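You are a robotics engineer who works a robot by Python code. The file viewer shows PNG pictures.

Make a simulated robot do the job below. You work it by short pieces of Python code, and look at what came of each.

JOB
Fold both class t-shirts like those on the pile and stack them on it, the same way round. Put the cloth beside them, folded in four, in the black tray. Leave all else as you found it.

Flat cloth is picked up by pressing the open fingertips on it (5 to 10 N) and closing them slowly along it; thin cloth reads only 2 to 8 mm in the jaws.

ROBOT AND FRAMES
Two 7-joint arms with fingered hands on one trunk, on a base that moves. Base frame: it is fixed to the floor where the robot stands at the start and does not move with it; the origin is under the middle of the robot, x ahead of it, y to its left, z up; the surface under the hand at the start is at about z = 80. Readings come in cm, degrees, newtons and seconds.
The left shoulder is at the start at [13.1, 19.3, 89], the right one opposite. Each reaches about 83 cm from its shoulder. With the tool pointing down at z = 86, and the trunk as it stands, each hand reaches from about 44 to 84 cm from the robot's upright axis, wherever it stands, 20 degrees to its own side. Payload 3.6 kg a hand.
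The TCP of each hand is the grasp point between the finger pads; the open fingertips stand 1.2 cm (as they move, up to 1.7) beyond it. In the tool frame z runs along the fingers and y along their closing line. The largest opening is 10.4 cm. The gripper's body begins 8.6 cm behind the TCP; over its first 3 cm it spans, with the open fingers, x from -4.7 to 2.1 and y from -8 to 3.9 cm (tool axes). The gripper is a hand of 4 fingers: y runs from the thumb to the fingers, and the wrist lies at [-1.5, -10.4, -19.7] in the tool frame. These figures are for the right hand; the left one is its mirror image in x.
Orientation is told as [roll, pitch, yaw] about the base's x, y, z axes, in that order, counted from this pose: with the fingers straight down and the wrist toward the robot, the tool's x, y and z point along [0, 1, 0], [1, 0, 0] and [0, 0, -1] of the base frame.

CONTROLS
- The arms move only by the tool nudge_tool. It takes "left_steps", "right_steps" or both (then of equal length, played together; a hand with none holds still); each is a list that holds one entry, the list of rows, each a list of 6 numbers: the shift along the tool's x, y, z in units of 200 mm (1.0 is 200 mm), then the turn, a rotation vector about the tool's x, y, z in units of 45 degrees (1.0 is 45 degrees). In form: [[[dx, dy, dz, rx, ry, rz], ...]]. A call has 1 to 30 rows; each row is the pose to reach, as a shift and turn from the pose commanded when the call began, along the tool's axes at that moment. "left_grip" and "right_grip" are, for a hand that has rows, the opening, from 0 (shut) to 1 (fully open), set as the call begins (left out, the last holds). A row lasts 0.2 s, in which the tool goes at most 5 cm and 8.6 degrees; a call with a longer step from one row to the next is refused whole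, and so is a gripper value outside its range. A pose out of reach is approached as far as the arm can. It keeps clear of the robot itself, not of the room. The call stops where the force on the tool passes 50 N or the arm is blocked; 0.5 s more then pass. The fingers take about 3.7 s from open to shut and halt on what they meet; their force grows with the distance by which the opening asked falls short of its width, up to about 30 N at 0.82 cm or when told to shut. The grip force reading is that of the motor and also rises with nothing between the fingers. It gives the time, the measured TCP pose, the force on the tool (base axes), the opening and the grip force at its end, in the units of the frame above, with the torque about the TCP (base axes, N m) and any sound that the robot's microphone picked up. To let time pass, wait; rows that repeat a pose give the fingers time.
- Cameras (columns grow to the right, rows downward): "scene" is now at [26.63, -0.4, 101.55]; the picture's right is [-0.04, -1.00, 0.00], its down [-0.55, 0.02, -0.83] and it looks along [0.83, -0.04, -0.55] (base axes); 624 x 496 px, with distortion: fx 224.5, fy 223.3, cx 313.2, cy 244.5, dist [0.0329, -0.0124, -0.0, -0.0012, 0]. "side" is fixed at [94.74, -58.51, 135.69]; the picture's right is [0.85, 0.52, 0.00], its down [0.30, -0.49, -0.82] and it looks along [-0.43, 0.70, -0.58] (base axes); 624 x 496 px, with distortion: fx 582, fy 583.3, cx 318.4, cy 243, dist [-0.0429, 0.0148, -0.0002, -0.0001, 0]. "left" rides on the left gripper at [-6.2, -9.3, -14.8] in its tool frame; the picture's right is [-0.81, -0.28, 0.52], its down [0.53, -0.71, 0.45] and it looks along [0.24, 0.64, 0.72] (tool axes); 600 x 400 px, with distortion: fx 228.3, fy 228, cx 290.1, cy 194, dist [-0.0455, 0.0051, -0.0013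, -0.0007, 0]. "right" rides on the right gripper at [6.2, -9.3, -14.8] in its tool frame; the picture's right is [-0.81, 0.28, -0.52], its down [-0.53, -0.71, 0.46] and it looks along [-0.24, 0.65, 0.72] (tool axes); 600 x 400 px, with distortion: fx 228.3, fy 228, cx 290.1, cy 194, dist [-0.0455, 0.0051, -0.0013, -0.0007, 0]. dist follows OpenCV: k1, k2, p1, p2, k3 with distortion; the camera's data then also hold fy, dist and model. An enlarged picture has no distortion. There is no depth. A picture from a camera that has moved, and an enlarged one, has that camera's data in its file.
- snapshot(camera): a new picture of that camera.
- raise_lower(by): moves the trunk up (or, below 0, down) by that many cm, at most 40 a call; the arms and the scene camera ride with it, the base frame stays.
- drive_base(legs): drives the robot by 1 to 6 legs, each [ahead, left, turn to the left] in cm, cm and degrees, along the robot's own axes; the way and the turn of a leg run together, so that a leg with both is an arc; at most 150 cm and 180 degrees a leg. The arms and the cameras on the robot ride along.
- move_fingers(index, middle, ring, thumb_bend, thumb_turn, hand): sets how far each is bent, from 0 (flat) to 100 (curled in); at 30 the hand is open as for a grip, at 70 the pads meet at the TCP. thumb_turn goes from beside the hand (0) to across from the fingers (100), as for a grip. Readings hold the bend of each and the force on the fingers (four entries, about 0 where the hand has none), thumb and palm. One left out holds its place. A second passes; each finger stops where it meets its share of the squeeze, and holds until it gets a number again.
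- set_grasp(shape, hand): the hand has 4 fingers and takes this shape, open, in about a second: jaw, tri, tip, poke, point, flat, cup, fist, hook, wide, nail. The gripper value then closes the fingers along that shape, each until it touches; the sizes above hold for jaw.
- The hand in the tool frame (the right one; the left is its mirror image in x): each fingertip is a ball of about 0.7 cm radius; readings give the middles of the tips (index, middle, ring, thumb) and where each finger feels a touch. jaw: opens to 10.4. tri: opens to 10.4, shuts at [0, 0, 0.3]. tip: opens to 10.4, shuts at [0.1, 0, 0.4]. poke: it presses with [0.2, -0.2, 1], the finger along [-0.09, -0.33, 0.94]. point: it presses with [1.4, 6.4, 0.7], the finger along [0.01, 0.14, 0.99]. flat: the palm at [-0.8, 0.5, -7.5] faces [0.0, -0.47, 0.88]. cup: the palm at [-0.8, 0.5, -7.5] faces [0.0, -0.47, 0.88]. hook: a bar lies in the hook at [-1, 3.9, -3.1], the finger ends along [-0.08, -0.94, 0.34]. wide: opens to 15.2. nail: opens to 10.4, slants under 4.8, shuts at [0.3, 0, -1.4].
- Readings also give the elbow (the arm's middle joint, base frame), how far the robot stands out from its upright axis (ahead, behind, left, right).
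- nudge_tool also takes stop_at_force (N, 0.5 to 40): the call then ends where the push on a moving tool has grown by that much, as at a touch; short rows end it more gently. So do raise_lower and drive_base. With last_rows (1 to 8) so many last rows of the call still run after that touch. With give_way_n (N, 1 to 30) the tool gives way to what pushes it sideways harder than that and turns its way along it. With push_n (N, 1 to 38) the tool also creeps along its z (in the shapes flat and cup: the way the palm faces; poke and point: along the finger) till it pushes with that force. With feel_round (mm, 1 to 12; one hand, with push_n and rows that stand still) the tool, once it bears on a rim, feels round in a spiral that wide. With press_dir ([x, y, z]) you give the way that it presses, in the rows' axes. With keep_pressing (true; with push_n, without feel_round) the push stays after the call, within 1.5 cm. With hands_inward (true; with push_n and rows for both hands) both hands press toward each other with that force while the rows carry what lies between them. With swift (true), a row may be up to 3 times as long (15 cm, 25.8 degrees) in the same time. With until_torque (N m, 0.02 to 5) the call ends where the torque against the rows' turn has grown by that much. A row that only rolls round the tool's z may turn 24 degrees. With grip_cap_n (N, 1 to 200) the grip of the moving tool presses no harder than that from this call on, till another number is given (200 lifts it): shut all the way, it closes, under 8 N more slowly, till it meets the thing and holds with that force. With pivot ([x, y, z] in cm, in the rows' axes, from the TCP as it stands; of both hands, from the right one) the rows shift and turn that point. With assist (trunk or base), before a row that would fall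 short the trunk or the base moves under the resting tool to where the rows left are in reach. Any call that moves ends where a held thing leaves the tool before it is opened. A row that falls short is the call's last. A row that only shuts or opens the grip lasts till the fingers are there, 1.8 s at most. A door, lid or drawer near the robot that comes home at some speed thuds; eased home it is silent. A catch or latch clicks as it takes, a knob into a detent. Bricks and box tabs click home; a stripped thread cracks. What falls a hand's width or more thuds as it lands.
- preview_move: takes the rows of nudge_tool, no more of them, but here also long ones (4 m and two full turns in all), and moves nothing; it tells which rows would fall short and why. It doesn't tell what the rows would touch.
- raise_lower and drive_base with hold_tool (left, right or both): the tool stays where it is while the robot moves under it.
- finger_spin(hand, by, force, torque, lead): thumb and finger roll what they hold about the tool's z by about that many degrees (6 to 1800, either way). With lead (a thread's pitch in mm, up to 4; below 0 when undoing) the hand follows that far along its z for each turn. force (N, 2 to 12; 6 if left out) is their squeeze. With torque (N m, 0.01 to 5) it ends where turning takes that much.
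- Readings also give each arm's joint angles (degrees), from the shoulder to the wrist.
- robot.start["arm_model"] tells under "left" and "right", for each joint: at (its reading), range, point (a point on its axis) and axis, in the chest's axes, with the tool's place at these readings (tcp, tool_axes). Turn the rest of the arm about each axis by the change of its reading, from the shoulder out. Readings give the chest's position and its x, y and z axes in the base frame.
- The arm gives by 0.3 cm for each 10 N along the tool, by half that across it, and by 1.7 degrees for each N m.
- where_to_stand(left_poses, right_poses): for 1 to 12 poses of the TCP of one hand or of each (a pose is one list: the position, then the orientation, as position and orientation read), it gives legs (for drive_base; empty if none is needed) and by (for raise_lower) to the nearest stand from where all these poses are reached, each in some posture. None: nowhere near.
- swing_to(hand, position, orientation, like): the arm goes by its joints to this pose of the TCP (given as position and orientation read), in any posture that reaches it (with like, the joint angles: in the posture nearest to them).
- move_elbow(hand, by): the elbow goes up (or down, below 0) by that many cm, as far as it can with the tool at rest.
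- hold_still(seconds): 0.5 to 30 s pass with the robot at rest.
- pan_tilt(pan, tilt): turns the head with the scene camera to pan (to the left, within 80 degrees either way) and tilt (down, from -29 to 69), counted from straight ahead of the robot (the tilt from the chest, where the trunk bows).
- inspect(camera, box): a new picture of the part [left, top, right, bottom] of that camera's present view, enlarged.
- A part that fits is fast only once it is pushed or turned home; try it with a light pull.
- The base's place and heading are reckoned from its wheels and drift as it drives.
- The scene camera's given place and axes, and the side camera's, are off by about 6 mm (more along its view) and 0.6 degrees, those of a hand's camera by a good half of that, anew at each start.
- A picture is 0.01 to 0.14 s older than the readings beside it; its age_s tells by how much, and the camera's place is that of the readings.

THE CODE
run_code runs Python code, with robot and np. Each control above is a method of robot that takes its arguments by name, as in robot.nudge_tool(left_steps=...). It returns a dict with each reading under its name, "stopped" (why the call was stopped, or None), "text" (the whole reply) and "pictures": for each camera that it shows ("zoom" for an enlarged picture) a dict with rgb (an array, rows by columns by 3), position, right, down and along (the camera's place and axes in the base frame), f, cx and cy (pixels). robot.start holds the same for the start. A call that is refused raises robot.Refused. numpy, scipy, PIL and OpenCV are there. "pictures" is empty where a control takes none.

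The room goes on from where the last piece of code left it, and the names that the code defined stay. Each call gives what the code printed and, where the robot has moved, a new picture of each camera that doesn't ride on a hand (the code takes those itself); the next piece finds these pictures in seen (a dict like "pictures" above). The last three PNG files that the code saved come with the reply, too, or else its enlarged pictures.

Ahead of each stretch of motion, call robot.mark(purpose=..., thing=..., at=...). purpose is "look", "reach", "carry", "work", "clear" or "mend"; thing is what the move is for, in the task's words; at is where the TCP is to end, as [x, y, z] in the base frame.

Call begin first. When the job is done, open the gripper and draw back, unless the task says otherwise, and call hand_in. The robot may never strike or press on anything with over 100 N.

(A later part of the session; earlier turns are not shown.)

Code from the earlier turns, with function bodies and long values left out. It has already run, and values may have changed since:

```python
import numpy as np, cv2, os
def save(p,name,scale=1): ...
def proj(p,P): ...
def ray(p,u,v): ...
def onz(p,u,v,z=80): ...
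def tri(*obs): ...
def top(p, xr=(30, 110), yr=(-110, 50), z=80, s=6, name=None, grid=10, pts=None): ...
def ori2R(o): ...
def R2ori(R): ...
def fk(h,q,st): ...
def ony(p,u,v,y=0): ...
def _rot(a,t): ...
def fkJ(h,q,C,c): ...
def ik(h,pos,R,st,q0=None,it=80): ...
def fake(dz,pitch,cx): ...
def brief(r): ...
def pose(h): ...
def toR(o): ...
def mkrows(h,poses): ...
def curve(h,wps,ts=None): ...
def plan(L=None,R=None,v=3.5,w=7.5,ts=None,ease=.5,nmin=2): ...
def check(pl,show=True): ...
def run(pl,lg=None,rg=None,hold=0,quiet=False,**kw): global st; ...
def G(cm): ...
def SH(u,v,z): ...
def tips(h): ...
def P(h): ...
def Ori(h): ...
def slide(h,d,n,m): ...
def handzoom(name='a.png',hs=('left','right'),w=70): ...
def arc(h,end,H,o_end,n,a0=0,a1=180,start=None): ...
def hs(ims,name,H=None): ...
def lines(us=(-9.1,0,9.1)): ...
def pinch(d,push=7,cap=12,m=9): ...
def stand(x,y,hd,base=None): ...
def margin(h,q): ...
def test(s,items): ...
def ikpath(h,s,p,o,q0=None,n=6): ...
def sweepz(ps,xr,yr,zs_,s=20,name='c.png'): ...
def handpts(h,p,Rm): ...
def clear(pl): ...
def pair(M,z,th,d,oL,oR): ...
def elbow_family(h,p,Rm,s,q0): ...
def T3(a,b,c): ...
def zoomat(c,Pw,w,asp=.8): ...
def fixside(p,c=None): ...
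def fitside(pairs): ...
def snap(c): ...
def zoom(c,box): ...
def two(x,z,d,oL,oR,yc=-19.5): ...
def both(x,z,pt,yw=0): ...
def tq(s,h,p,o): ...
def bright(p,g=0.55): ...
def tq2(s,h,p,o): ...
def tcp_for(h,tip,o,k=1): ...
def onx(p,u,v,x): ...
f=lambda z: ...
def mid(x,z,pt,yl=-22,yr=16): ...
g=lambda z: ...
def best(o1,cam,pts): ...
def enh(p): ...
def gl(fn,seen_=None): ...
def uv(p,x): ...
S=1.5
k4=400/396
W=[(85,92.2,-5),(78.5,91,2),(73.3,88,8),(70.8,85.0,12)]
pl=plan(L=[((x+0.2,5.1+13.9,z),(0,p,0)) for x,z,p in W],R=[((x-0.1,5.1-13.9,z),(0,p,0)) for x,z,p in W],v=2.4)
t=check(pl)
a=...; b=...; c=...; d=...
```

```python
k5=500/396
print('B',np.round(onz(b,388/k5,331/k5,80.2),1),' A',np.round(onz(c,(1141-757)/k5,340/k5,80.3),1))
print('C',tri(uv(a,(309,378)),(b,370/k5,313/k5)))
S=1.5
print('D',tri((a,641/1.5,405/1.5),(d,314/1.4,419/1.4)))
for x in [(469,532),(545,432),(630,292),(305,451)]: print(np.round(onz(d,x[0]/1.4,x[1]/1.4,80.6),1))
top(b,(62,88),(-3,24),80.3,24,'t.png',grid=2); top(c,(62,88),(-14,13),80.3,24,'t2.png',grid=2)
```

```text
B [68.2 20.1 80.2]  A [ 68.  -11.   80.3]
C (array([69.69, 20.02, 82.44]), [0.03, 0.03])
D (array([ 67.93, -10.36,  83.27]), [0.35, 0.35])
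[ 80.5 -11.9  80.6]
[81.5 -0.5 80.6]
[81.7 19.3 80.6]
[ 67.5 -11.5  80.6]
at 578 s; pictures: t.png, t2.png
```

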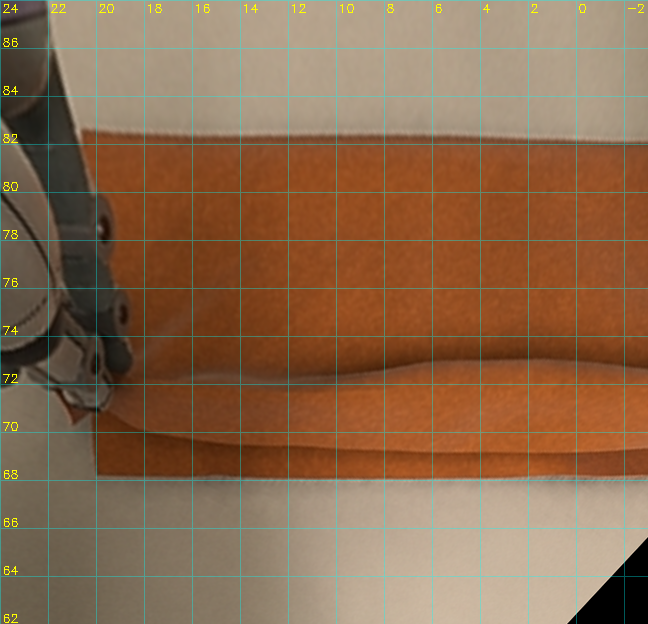

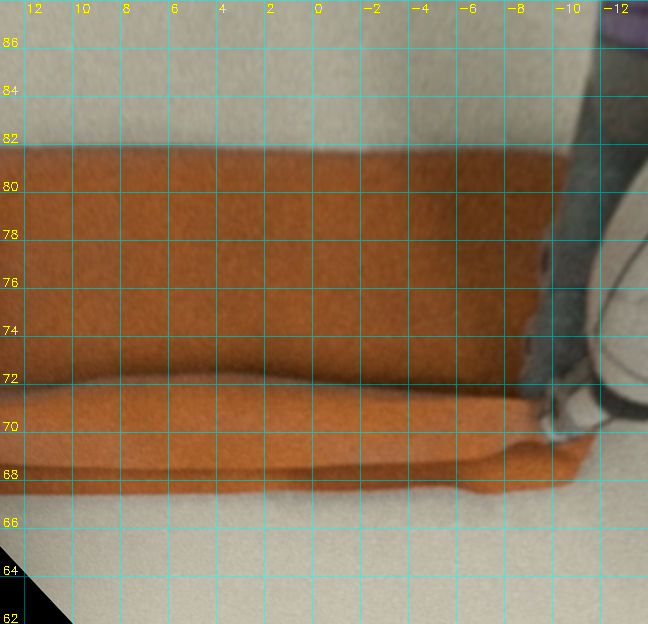

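```python
W=[(71.3,83.4,10),(72.2,81.9,4)]
pl=plan(L=[((x,19.0,z),(0,p,0)) for x,z,p in W],R=[((x+0.1,-9.0,z),(0,p,0)) for x,z,p in W],v=1.0,w=3)
run(pl,hold=1)
a=zoomat('scene',(72,5,82),200); d=zoomat('side',(76,2,82),230); b=zoomat('left',(72,10,81),300); c=zoomat('right',(72,0,81),300)
save(bright(d['rgb'],1.2),'d.png',1.4); save(bright(a['rgb'],1.3),'a.png',1.4)
t1=top(b,(64,86),(-3,24),80.5,24,None,grid=2); t2=top(c,(64,86),(-14,13),80.5,24,None,grid=2)
hs([np.array(t1),np.array(t2)],'t.png',528)
```

```text
{'clock': 579.9, 'stopped': None, 'robot x, y, heading': [17.93, 4.96, 1.0], 'chest position': [25.97, 5.38, 102.8]}
left pos [72.23, 19.06, 81.94] ori [0.1, 4.5, -0.2] F [-0.1, 0.3, 0.2] open 0.0 gf 12.3 ff [0.1, 0.1, 0.0, 0.1, 0.0, 0.0] elb [50.0, 46.2, 100.9]
right pos [72.3, -8.94, 81.98] ori [0.3, 4.0, 0.1] F [0.2, 0.2, 0.4] open 0.0 gf 11.8 ff [0.1, 0.0, 0.0, 0.0, 0.1, 0.1] elb [49.9, -36.1, 99.8]
at 580 s; pictures: scene, side, d.png, a.png, t.png
```

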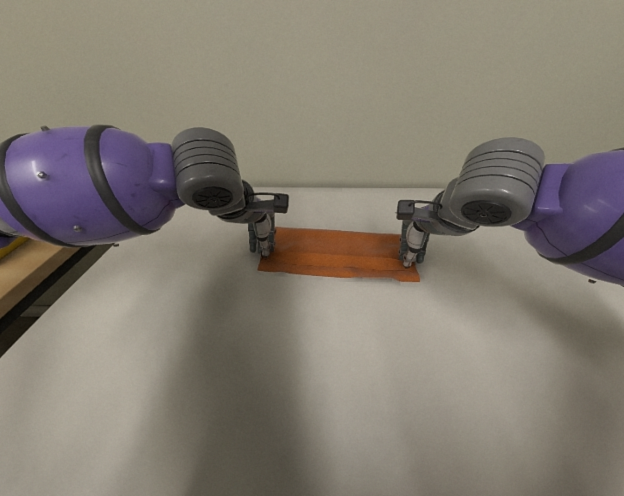

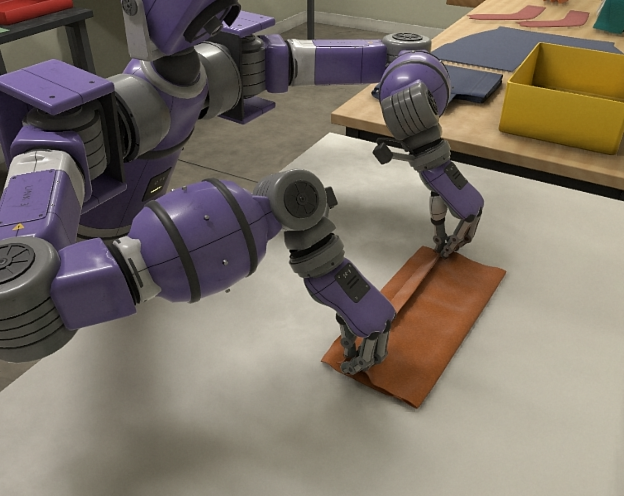

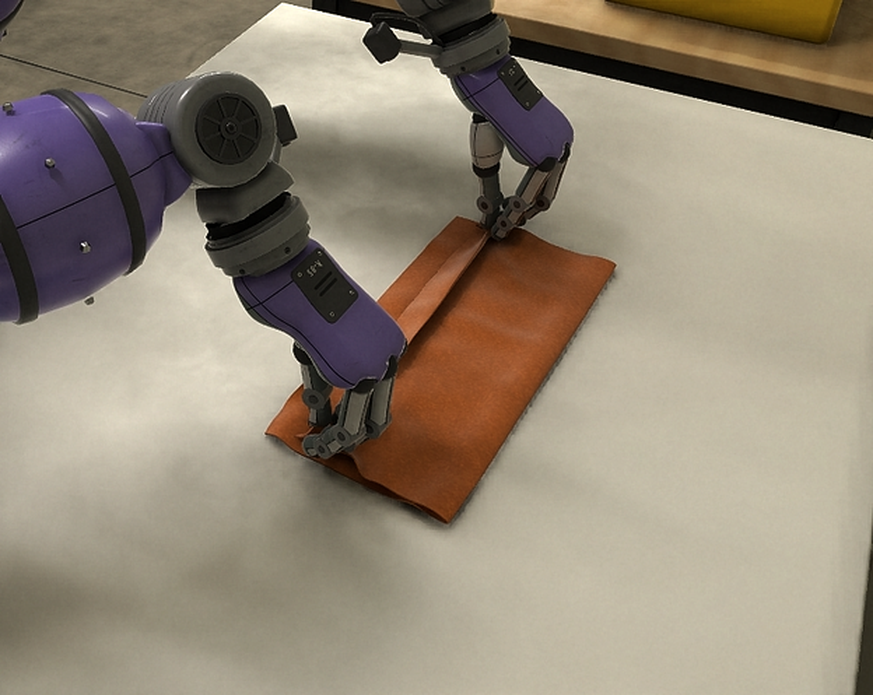

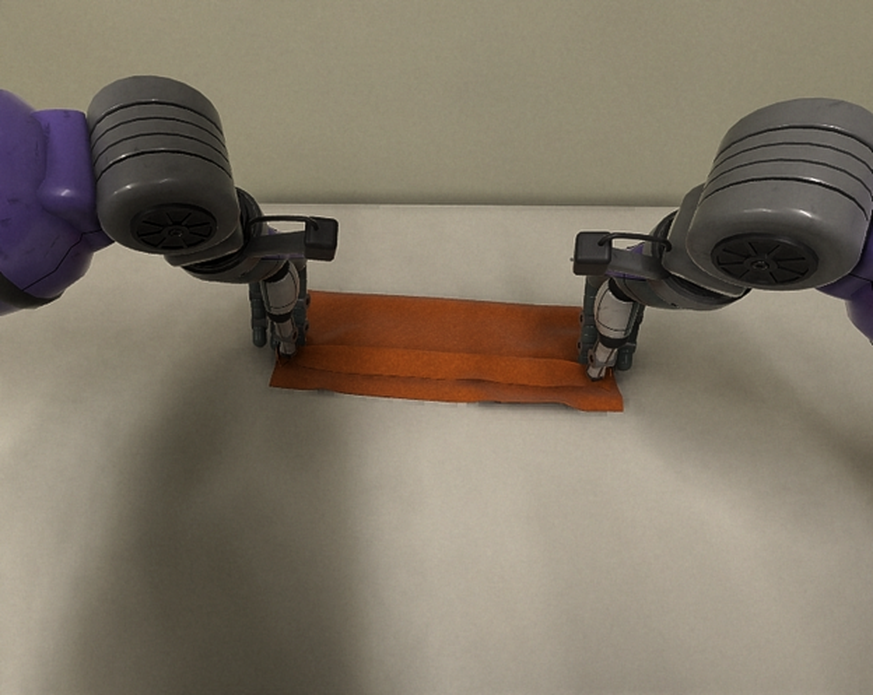

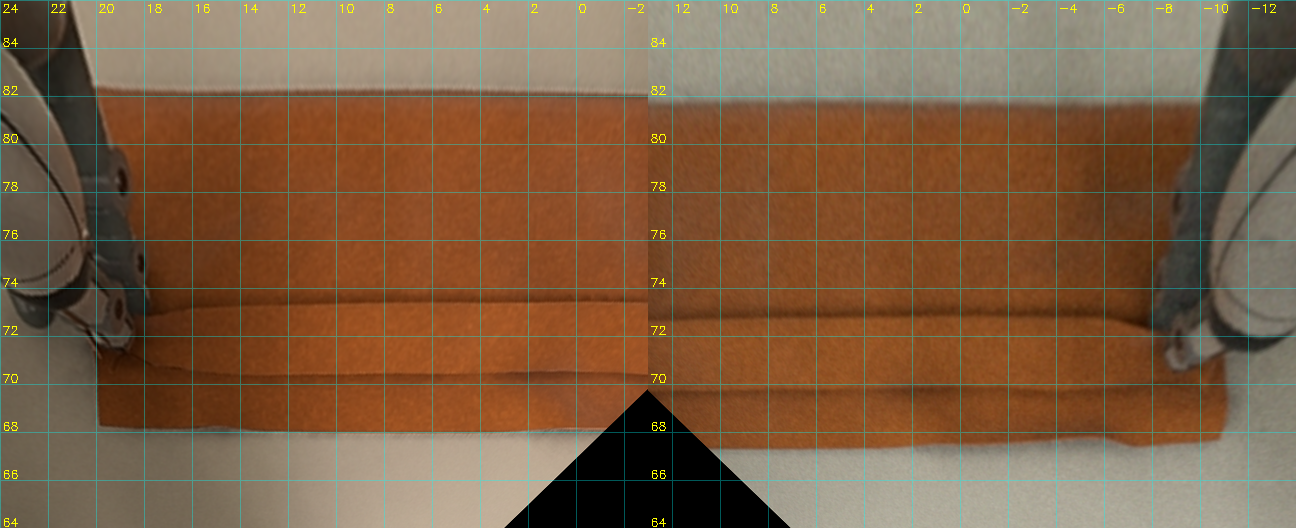

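```python
robot.mark(purpose="clear",thing="the cloth",at=[68,21,90])
xs=[(72.1,81.7,3),(71.6,81.6,2),(71.1,81.6,1),(70.7,81.6,0),(70.4,81.6,0)]
ts=None
pl=plan(L=[((x,19.0,z),(0,p,0)) for x,z,p in xs],R=[((x+0.1,-9.0,z),(0,p,0)) for x,z,p in xs],v=0.35,w=3)
print({k:len(v) for k,v in pl.items()} if isinstance(pl,dict) else type(pl))
run(pl,lg=G(3.6),rg=G(3.6),hold=1)
print(np.round(tips('left'),1),np.round(tips('right'),1))
d=zoomat('side',(76,2,82),230); b=zoomat('left',(72,10,81),300); c=zoomat('right',(72,0,81),300)
save(bright(d['rgb'],1.2),'d.png',1.4)
t1=top(b,(64,86),(-3,24),80.5,24,None,grid=2); t2=top(c,(64,86),(-14,13),80.5,24,None,grid=2)
hs([np.array(t1),np.array(t2)],'t.png',528)
```

```text
{'left': 9, 'right': 9}
{'clock': 582.1, 'stopped': None, 'robot x, y, heading': [17.93, 4.96, 1.0], 'chest position': [25.98, 5.37, 102.8]}
left pos [70.38, 18.96, 81.59] ori [0.0, -0.3, 0.1] F [0.1, 0.1, 0.0] open 3.67 gf 0.1 ff [0.0, 0.0, 0.0, 0.0, 0.0, 0.0] elb [48.9, 47.2, 100.2]
right pos [70.58, -9.06, 81.6] ori [-0.1, -0.1, -0.3] F [0.1, 0.3, 0.5] open 3.41 gf 0.0 ff [0.1, 0.1, 0.0, 0.0, 0.1, 0.0] elb [48.9, -37.1, 99.3]
[[72.9 18.3 81.2]
 [72.9 20.1 81.3]
 [72.8 21.8 81.6]
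 [67.7 18.9 81.4]] [[ 73.1  -8.4  81.2]
 [ 73.1 -10.2  81.3]
 [ 73.1 -11.9  81.6]
 [ 67.9  -9.   81.3]]
at 582 s; pictures: scene, side, d.png, t.png
```

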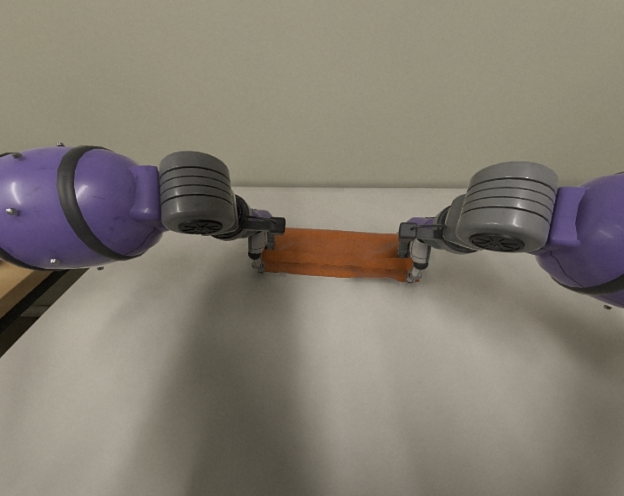

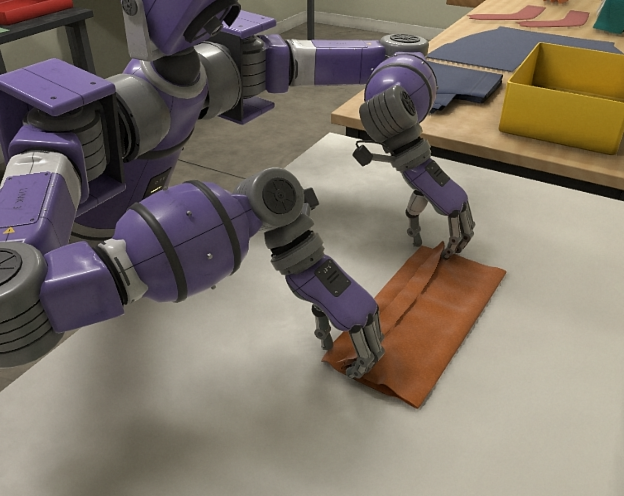

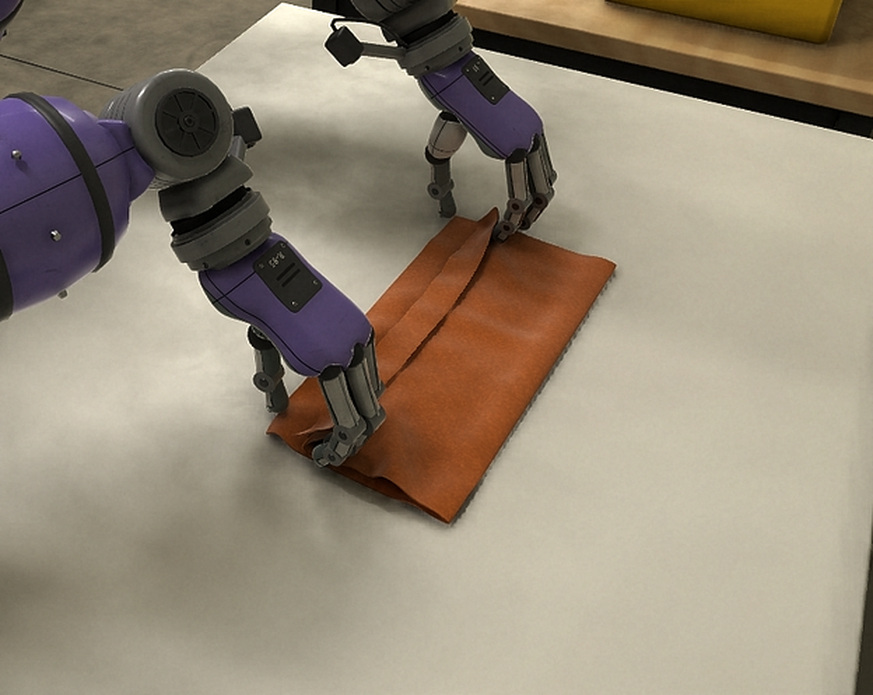

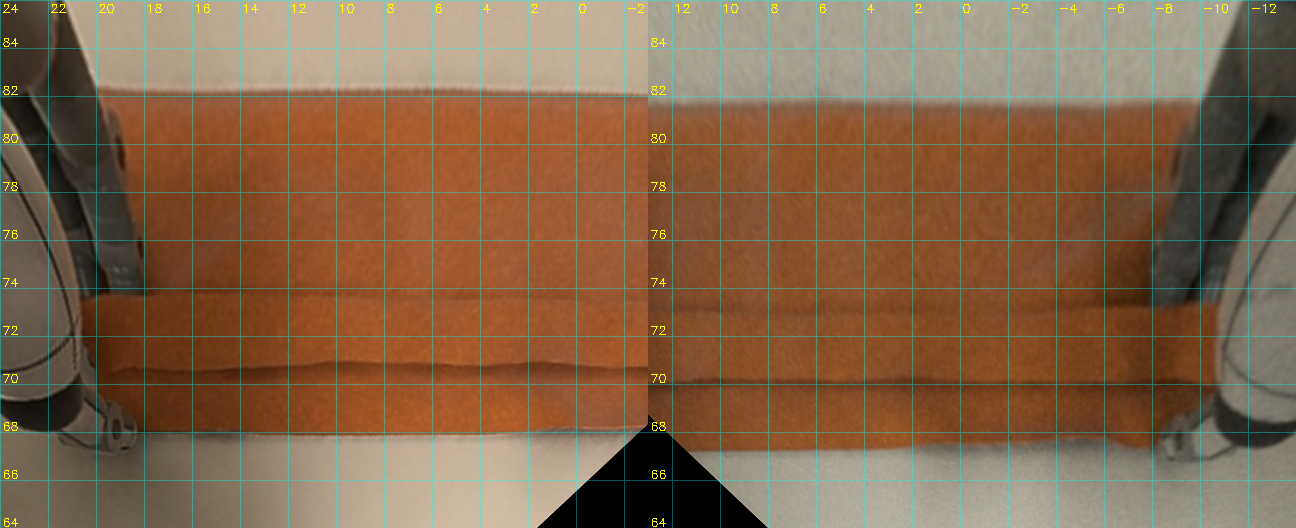

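```python
robot.mark(purpose="mend",thing="the cloth: smooth out the pleat along its top edge",at=[67.3,15,81.6])
oL=(0,0,-10); oR=(0,0,10)
def both_(x,z,dy): return (tcp_for('left',np.array([x,4.7+dy,z]),oL,1),oL),(tcp_for('right',np.array([x,4.7-dy,z]),oR,1),oR)
w=[both_(73.3,83.6,12.0),both_(72.7,82.8,10.6),both_(72.2,81.7,10.5)]
pl=plan(L=[((70.9,19,83.4),(0,0,-2))]+[x[0] for x in w],R=[((71.0,-9,83.4),(0,0,2))]+[x[1] for x in w],v=1.5,w=4)
t=check(pl); clear(pl)
```

```text
left 8 rows; ik err 0.02 elbow min z 100.4 q [124.  46. -86. 125.  54. -79.  71.]
right 8 rows; ik err 0.02 elbow min z 99.3 q [ 120.   51.  -82.  127. -126.   81. -111.]
every row is in reach
left fingertips at the last pose, as now bent (base frame): [[71.9, 13.5, 81.6], [72.2, 15.1, 81.6], [72.4, 16.8, 82.0], [66.8, 15.0, 81.8]]
right fingertips at the last pose, as now bent (base frame): [[71.8, -4.1, 81.6], [72.1, -5.7, 81.6], [72.5, -7.4, 82.0], [66.8, -5.6, 81.7]]
arm-arm clearance 5.9 (7, 6, 6)
at 582 s; pictures: scene, side
```

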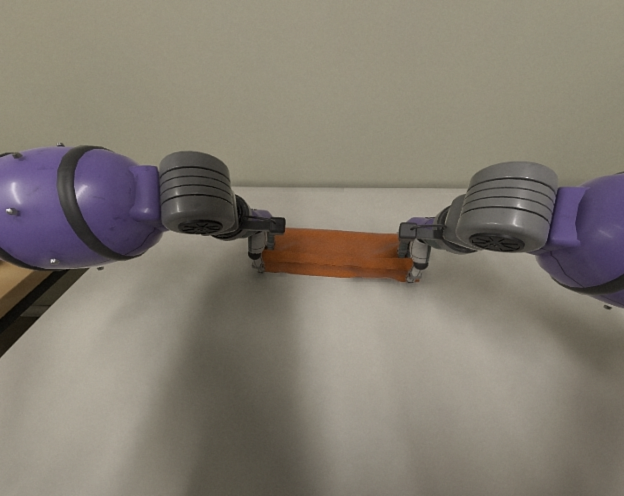

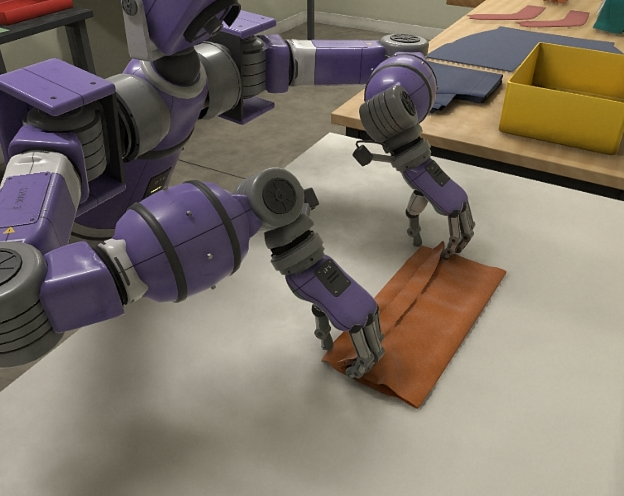

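```python
w=[both_(73.4,83.7,12.0),both_(72.8,82.8,10.3),both_(72.3,81.75,10.0),both_(71.2,81.4,10.0),both_(69.6,81.25,10.0)]
pl=plan(L=[((70.9,19,83.4),(0,0,-2))]+[x[0] for x in w],R=[((71.0,-9,83.4),(0,0,2))]+[x[1] for x in w],v=1.0,w=4)
t=check(pl); clear(pl)
if t.startswith('every'):
    run(pl,hold=1)
    d=zoomat('side',(76,2,82),230); b=zoomat('left',(72,10,81),300); c=zoomat('right',(72,0,81),300); a=zoomat('scene',(72,5,82),200)
    save(bright(d['rgb'],1.2),'d.png',1.4); save(bright(a['rgb'],1.3),'a.png',1.4)
    t1=top(b,(64,86),(-3,24),80.5,24,None,grid=2); t2=top(c,(64,86),(-14,13),80.5,24,None,grid=2)
    hs([np.array(t1),np.array(t2)],'t.png',528)
```

```text
left 18 rows; ik err 0.01 elbow min z 100.1 q [123.  46. -86. 130.  53. -82.  75.]
right 18 rows; ik err 0.01 elbow min z 99.1 q [ 119.   51.  -82.  133. -127.   83. -107.]
every row is in reach
left fingertips at the last pose, as now bent (base frame): [[69.2, 13.0, 81.2], [69.6, 14.6, 81.2], [69.8, 16.3, 81.6], [64.2, 14.5, 81.4]]
right fingertips at the last pose, as now bent (base frame): [[69.2, -3.6, 81.2], [69.5, -5.3, 81.2], [69.9, -6.9, 81.6], [64.2, -5.1, 81.3]]
arm-arm clearance 4.9 (13, 6, 6)
{'clock': 586.2, 'stopped': None, 'robot x, y, heading': [17.93, 4.96, 1.0], 'chest position': [26.0, 5.38, 102.71]}
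left pos [66.89, 14.04, 81.6] ori [0.1, 0.0, -9.8] F [0.4, 0.0, 0.4] open 3.67 gf 0.0 ff [0.0, 0.1, 0.1, 0.1, 0.0, 0.0] elb [50.6, 45.5, 100.4]
right pos [66.89, -4.64, 81.53] ori [-0.3, -0.1, 10.0] F [0.1, 0.2, 0.2] open 3.41 gf 0.1 ff [0.0, 0.0, 0.1, 0.0, 0.0, 0.0] elb [50.1, -35.9, 99.2]
at 586 s; pictures: scene, side, d.png, a.png, t.png
```

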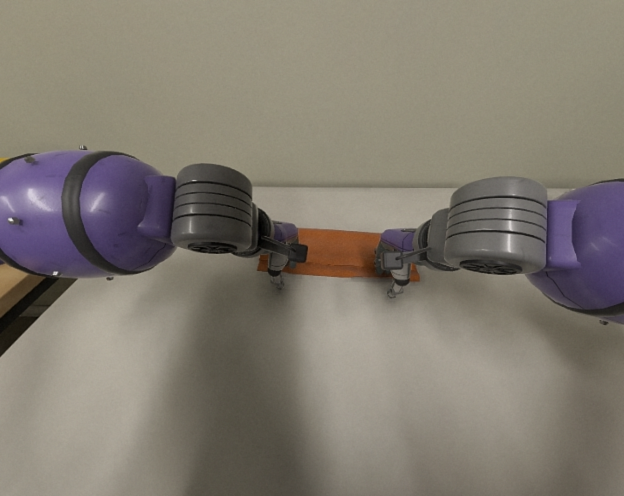

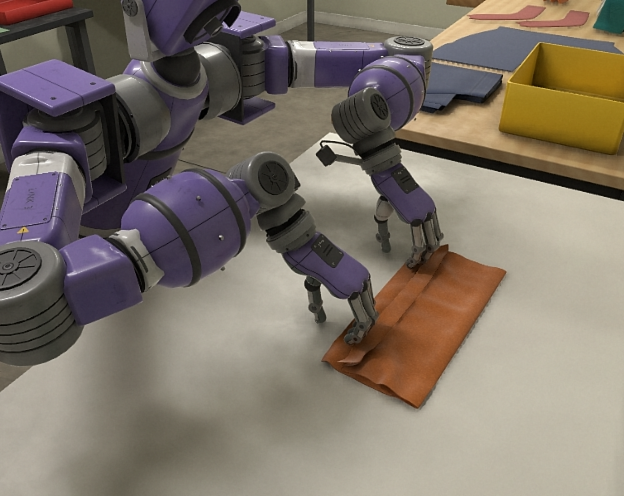

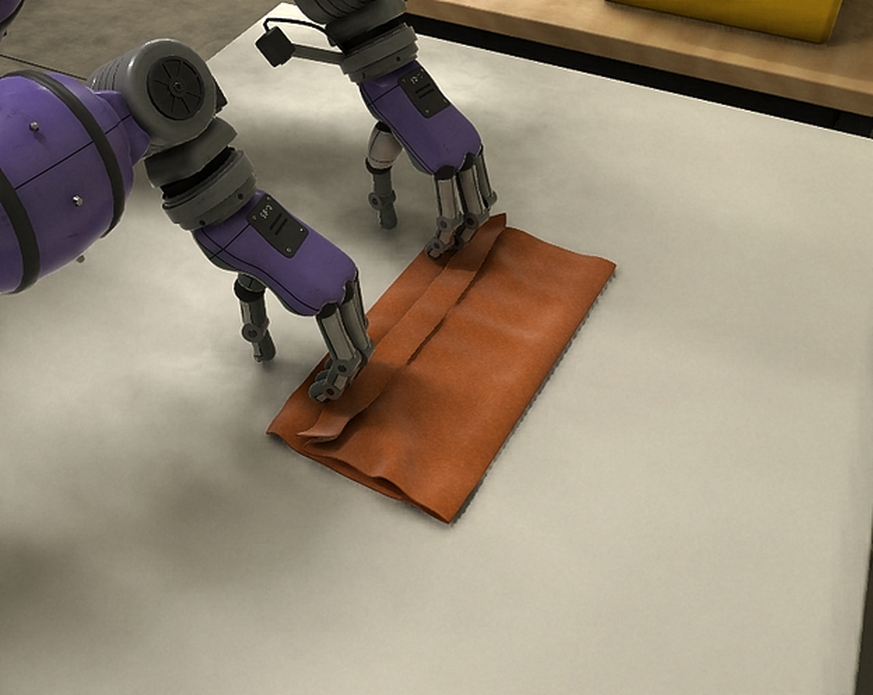

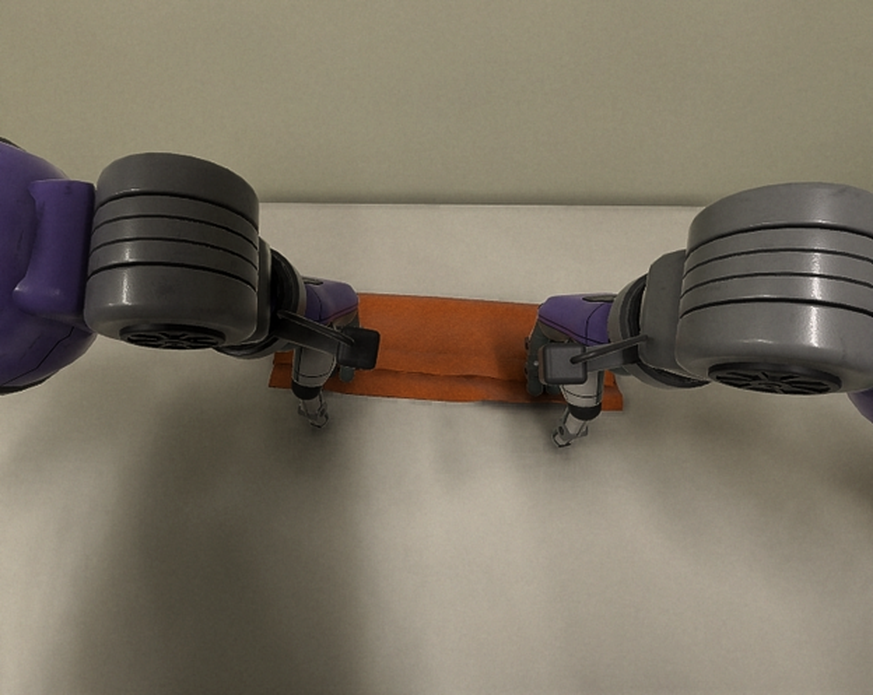

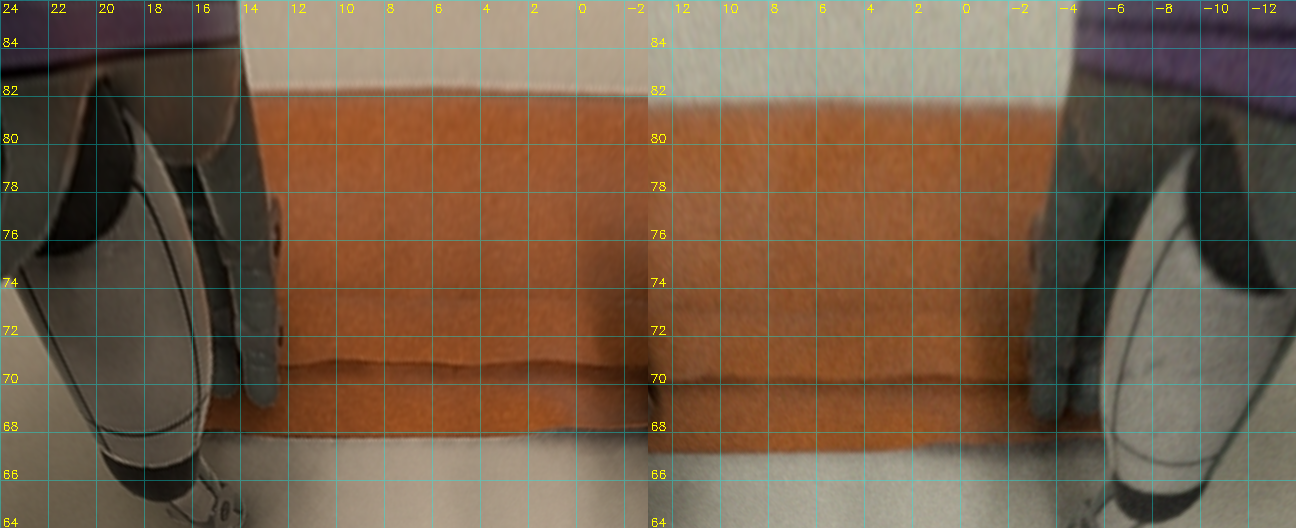

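```python
d1=zoomat('side',(72,-8,81),80); d2=zoomat('side',(72,17,81),80); d3=zoomat('side',(72,4,81),80)
save(bright(d1['rgb'],1.3),'d1.png',1.3); save(bright(d2['rgb'],1.3),'d2.png',1.3); save(bright(d3['rgb'],1.3),'d3.png',1.3)
```

```text
at 586 s; pictures: d1.png, d2.png, d3.png
```

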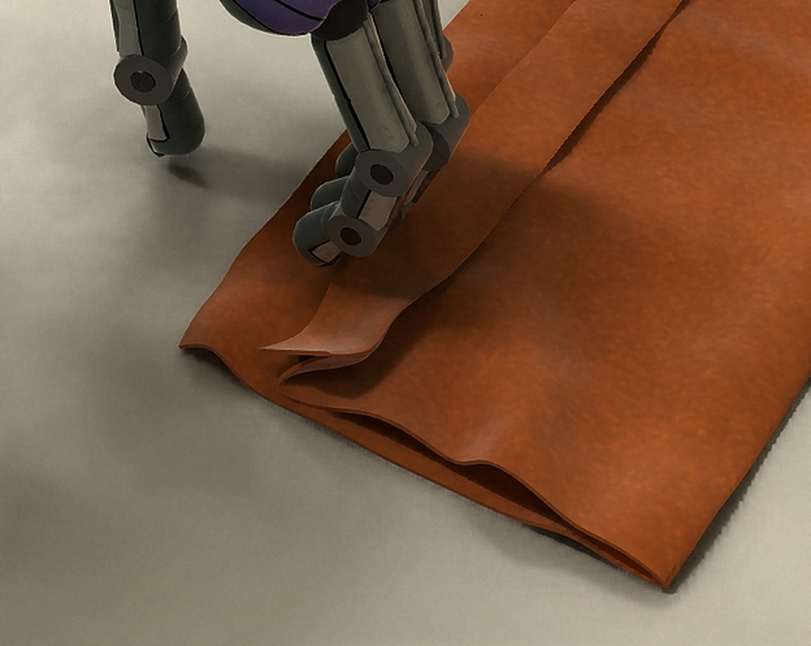

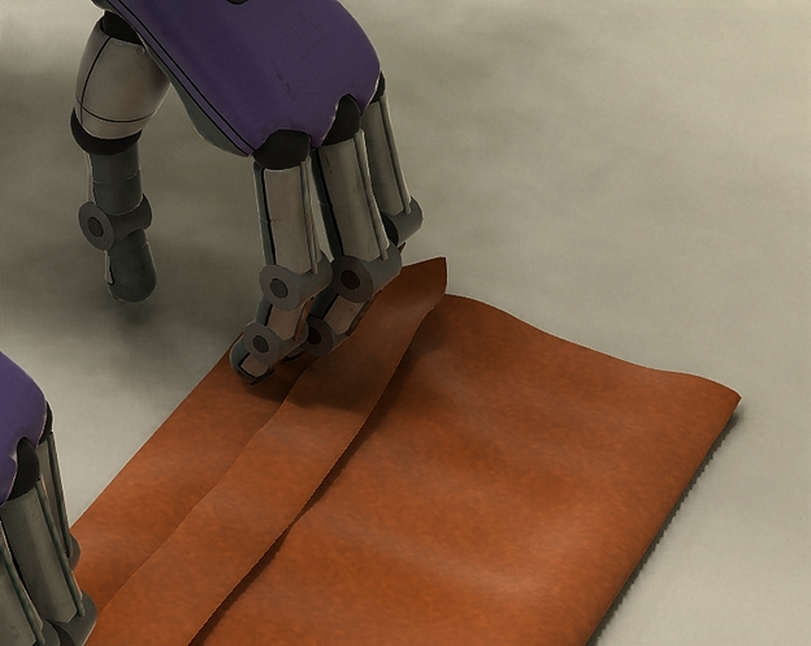

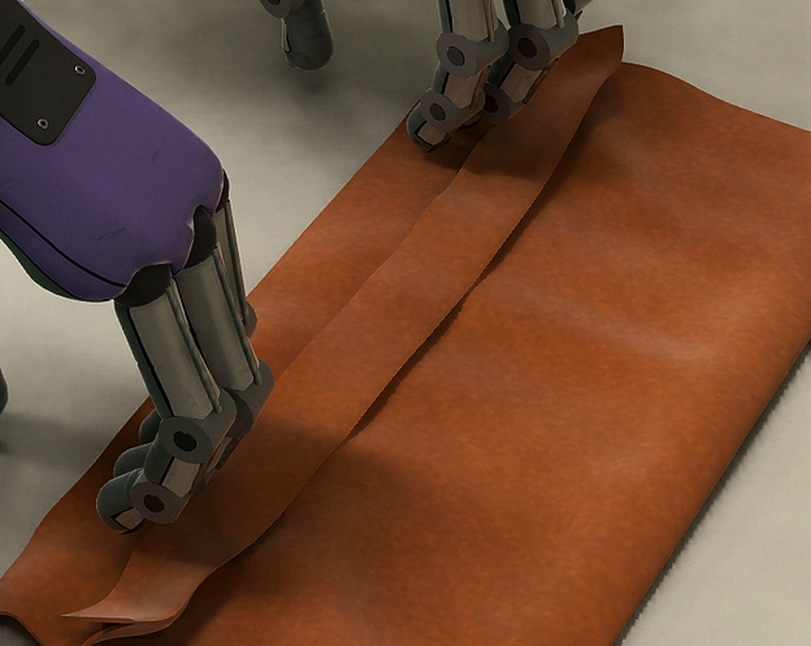

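```python
robot.mark(purpose="mend",thing="the cloth: turn out the flap along its top edge",at=[64.3,13.5,81.6])
w=[both_(69.9,82.8,10.2),both_(73.2,83.5,11.3),both_(75.6,82.4,12.0),both_(75.0,81.2,12.0),both_(72,81.2,11.6),both_(69.3,81.25,10.6),both_(67.0,81.3,9.6)]
pl=plan(L=[x[0] for x in w],R=[x[1] for x in w],v=1.1,w=4)
t=check(pl); clear(pl)
if t.startswith('every'):
    run(pl,hold=1)
    d=zoomat('side',(74,3,82),190); b=zoomat('left',(72,10,81),300); c=zoomat('right',(72,0,81),300); a=zoomat('scene',(72,5,82),200)
    save(bright(d['rgb'],1.2),'d.png',1.6); save(bright(a['rgb'],1.3),'a.png',1.4)
    t1=top(b,(63,85),(-3,24),80.5,24,None,grid=2); t2=top(c,(63,85),(-14,13),80.5,24,None,grid=2)
    hs([np.array(t1),np.array(t2)],'t.png',528)
```

```text
left 24 rows; ik err 0.02 elbow min z 100.3 q [124.  46. -87. 136.  53. -85.  79.]
right 24 rows; ik err 0.03 elbow min z 99.2 q [ 120.   52.  -83.  138. -128.   86. -103.]
every row is in reach
left fingertips at the last pose, as now bent (base frame): [[66.6, 12.5, 81.2], [67.0, 14.2, 81.2], [67.2, 15.8, 81.6], [61.6, 14.1, 81.4]]
right fingertips at the last pose, as now bent (base frame): [[66.7, -3.2, 81.3], [67.0, -4.8, 81.3], [67.4, -6.5, 81.7], [61.7, -4.7, 81.4]]
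arm-arm clearance 4.1 (23, 6, 6)
{'clock': 591.5, 'stopped': None, 'robot x, y, heading': [17.93, 4.96, 1.0], 'chest position': [25.99, 5.38, 102.75]}
left pos [64.31, 13.64, 81.64] ori [-0.4, -0.2, -10.2] F [0.4, 0.5, 0.0] open 3.67 gf 0.1 ff [0.0, 0.1, 0.0, 0.0, 0.1, 0.1] elb [50.3, 45.8, 100.2]
right pos [64.31, -4.16, 81.67] ori [0.3, 0.3, 10.0] F [0.2, 0.1, 0.4] open 3.41 gf 0.0 ff [0.0, 0.0, 0.1, 0.1, 0.0, 0.1] elb [49.9, -36.1, 99.1]
at 592 s; pictures: scene, side, d.png, a.png, t.png
```

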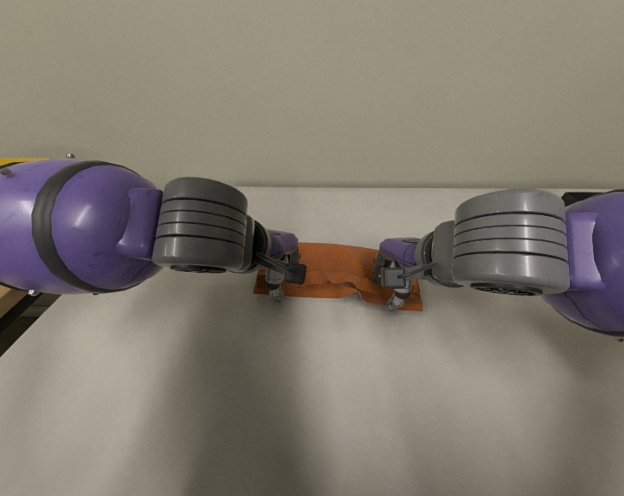

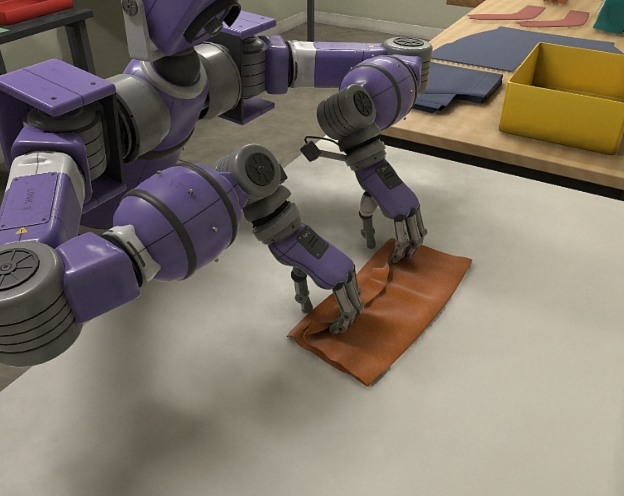

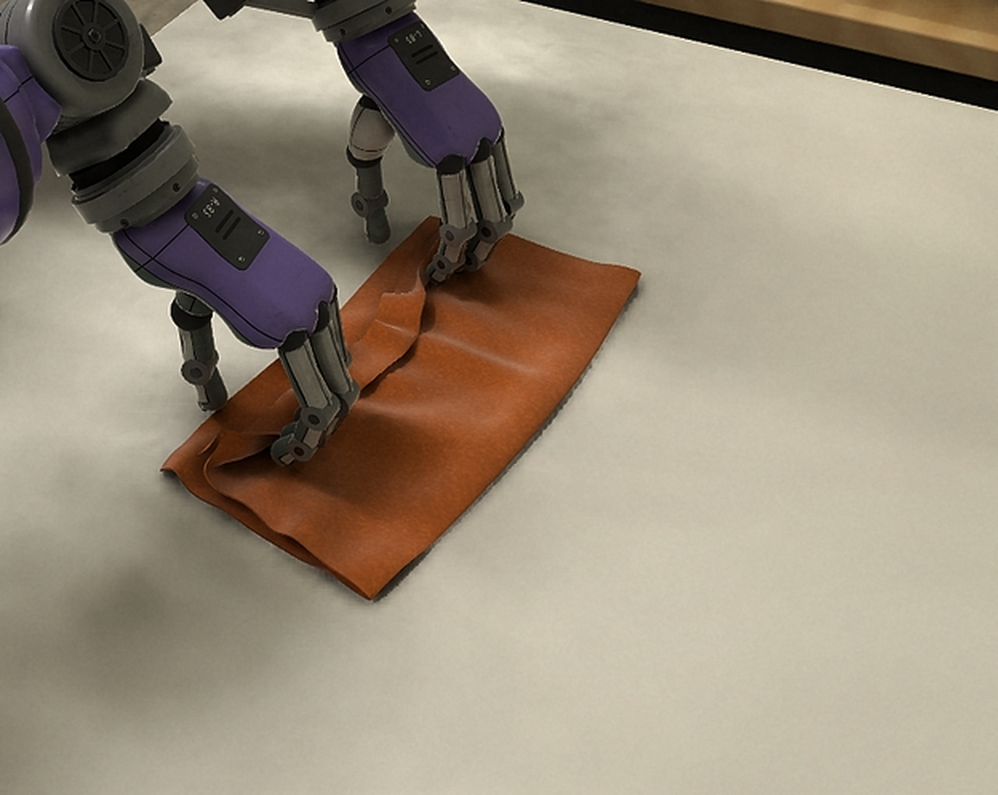

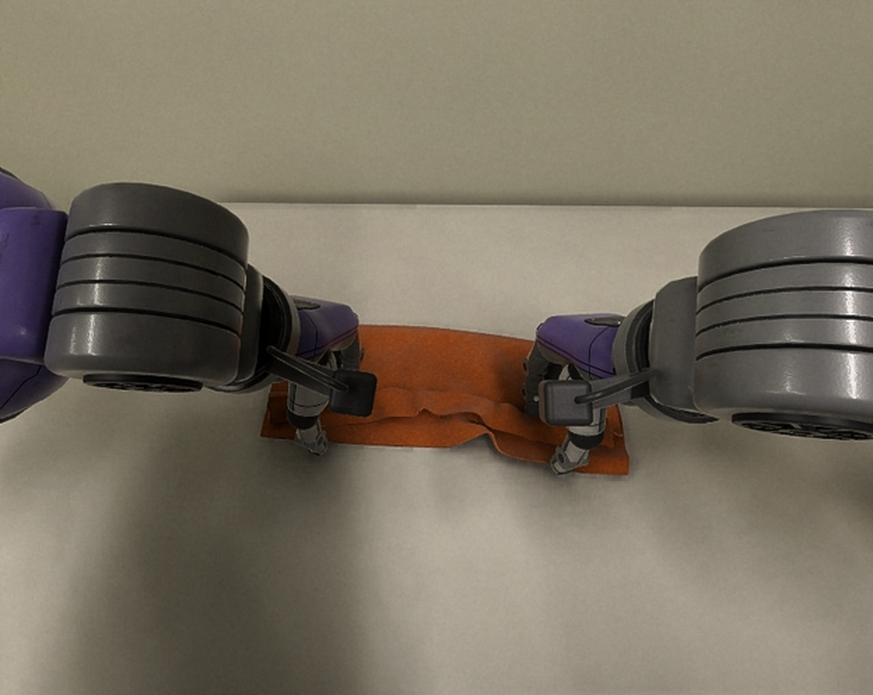

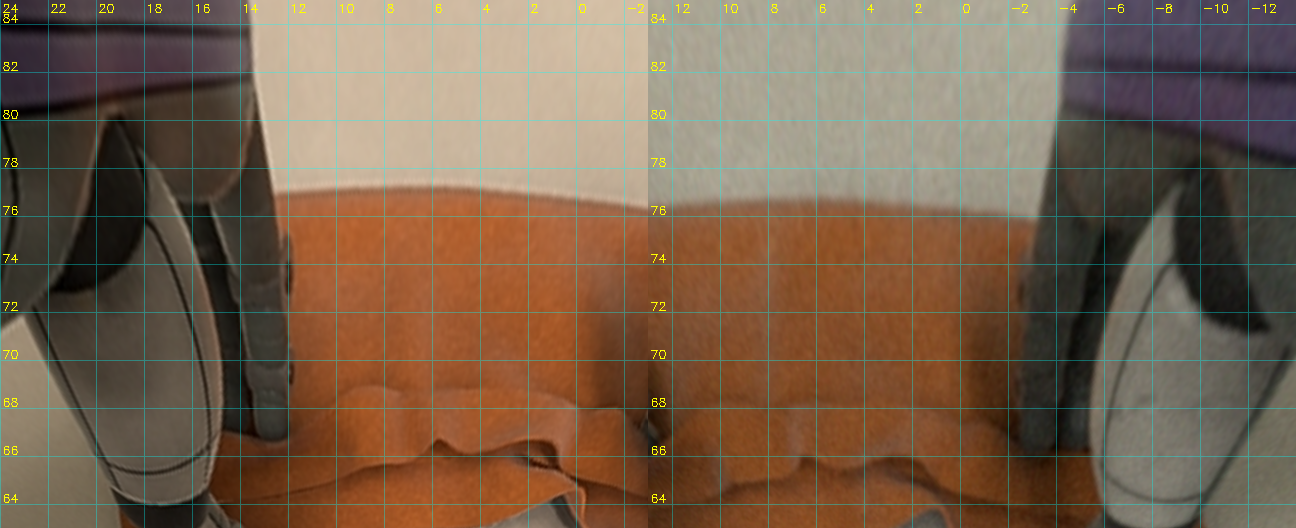

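```python
d1=zoomat('side',(66,-7,81),85); d2=zoomat('side',(66,12,81),85)
b=zoomat('left',(65,6,81),170); c=zoomat('right',(65,3,81),170); a=zoomat('scene',(65,5,81),120)
hs([bright(d1['rgb'],1.3),bright(d2['rgb'],1.3)],'d1.png',620); hs([bright(b['rgb'],1.3),bright(c['rgb'],1.4)],'b.png',520); save(bright(a['rgb'],1.4),'a.png',1.6)
```

```text
at 592 s; pictures: d1.png, b.png, a.png
```

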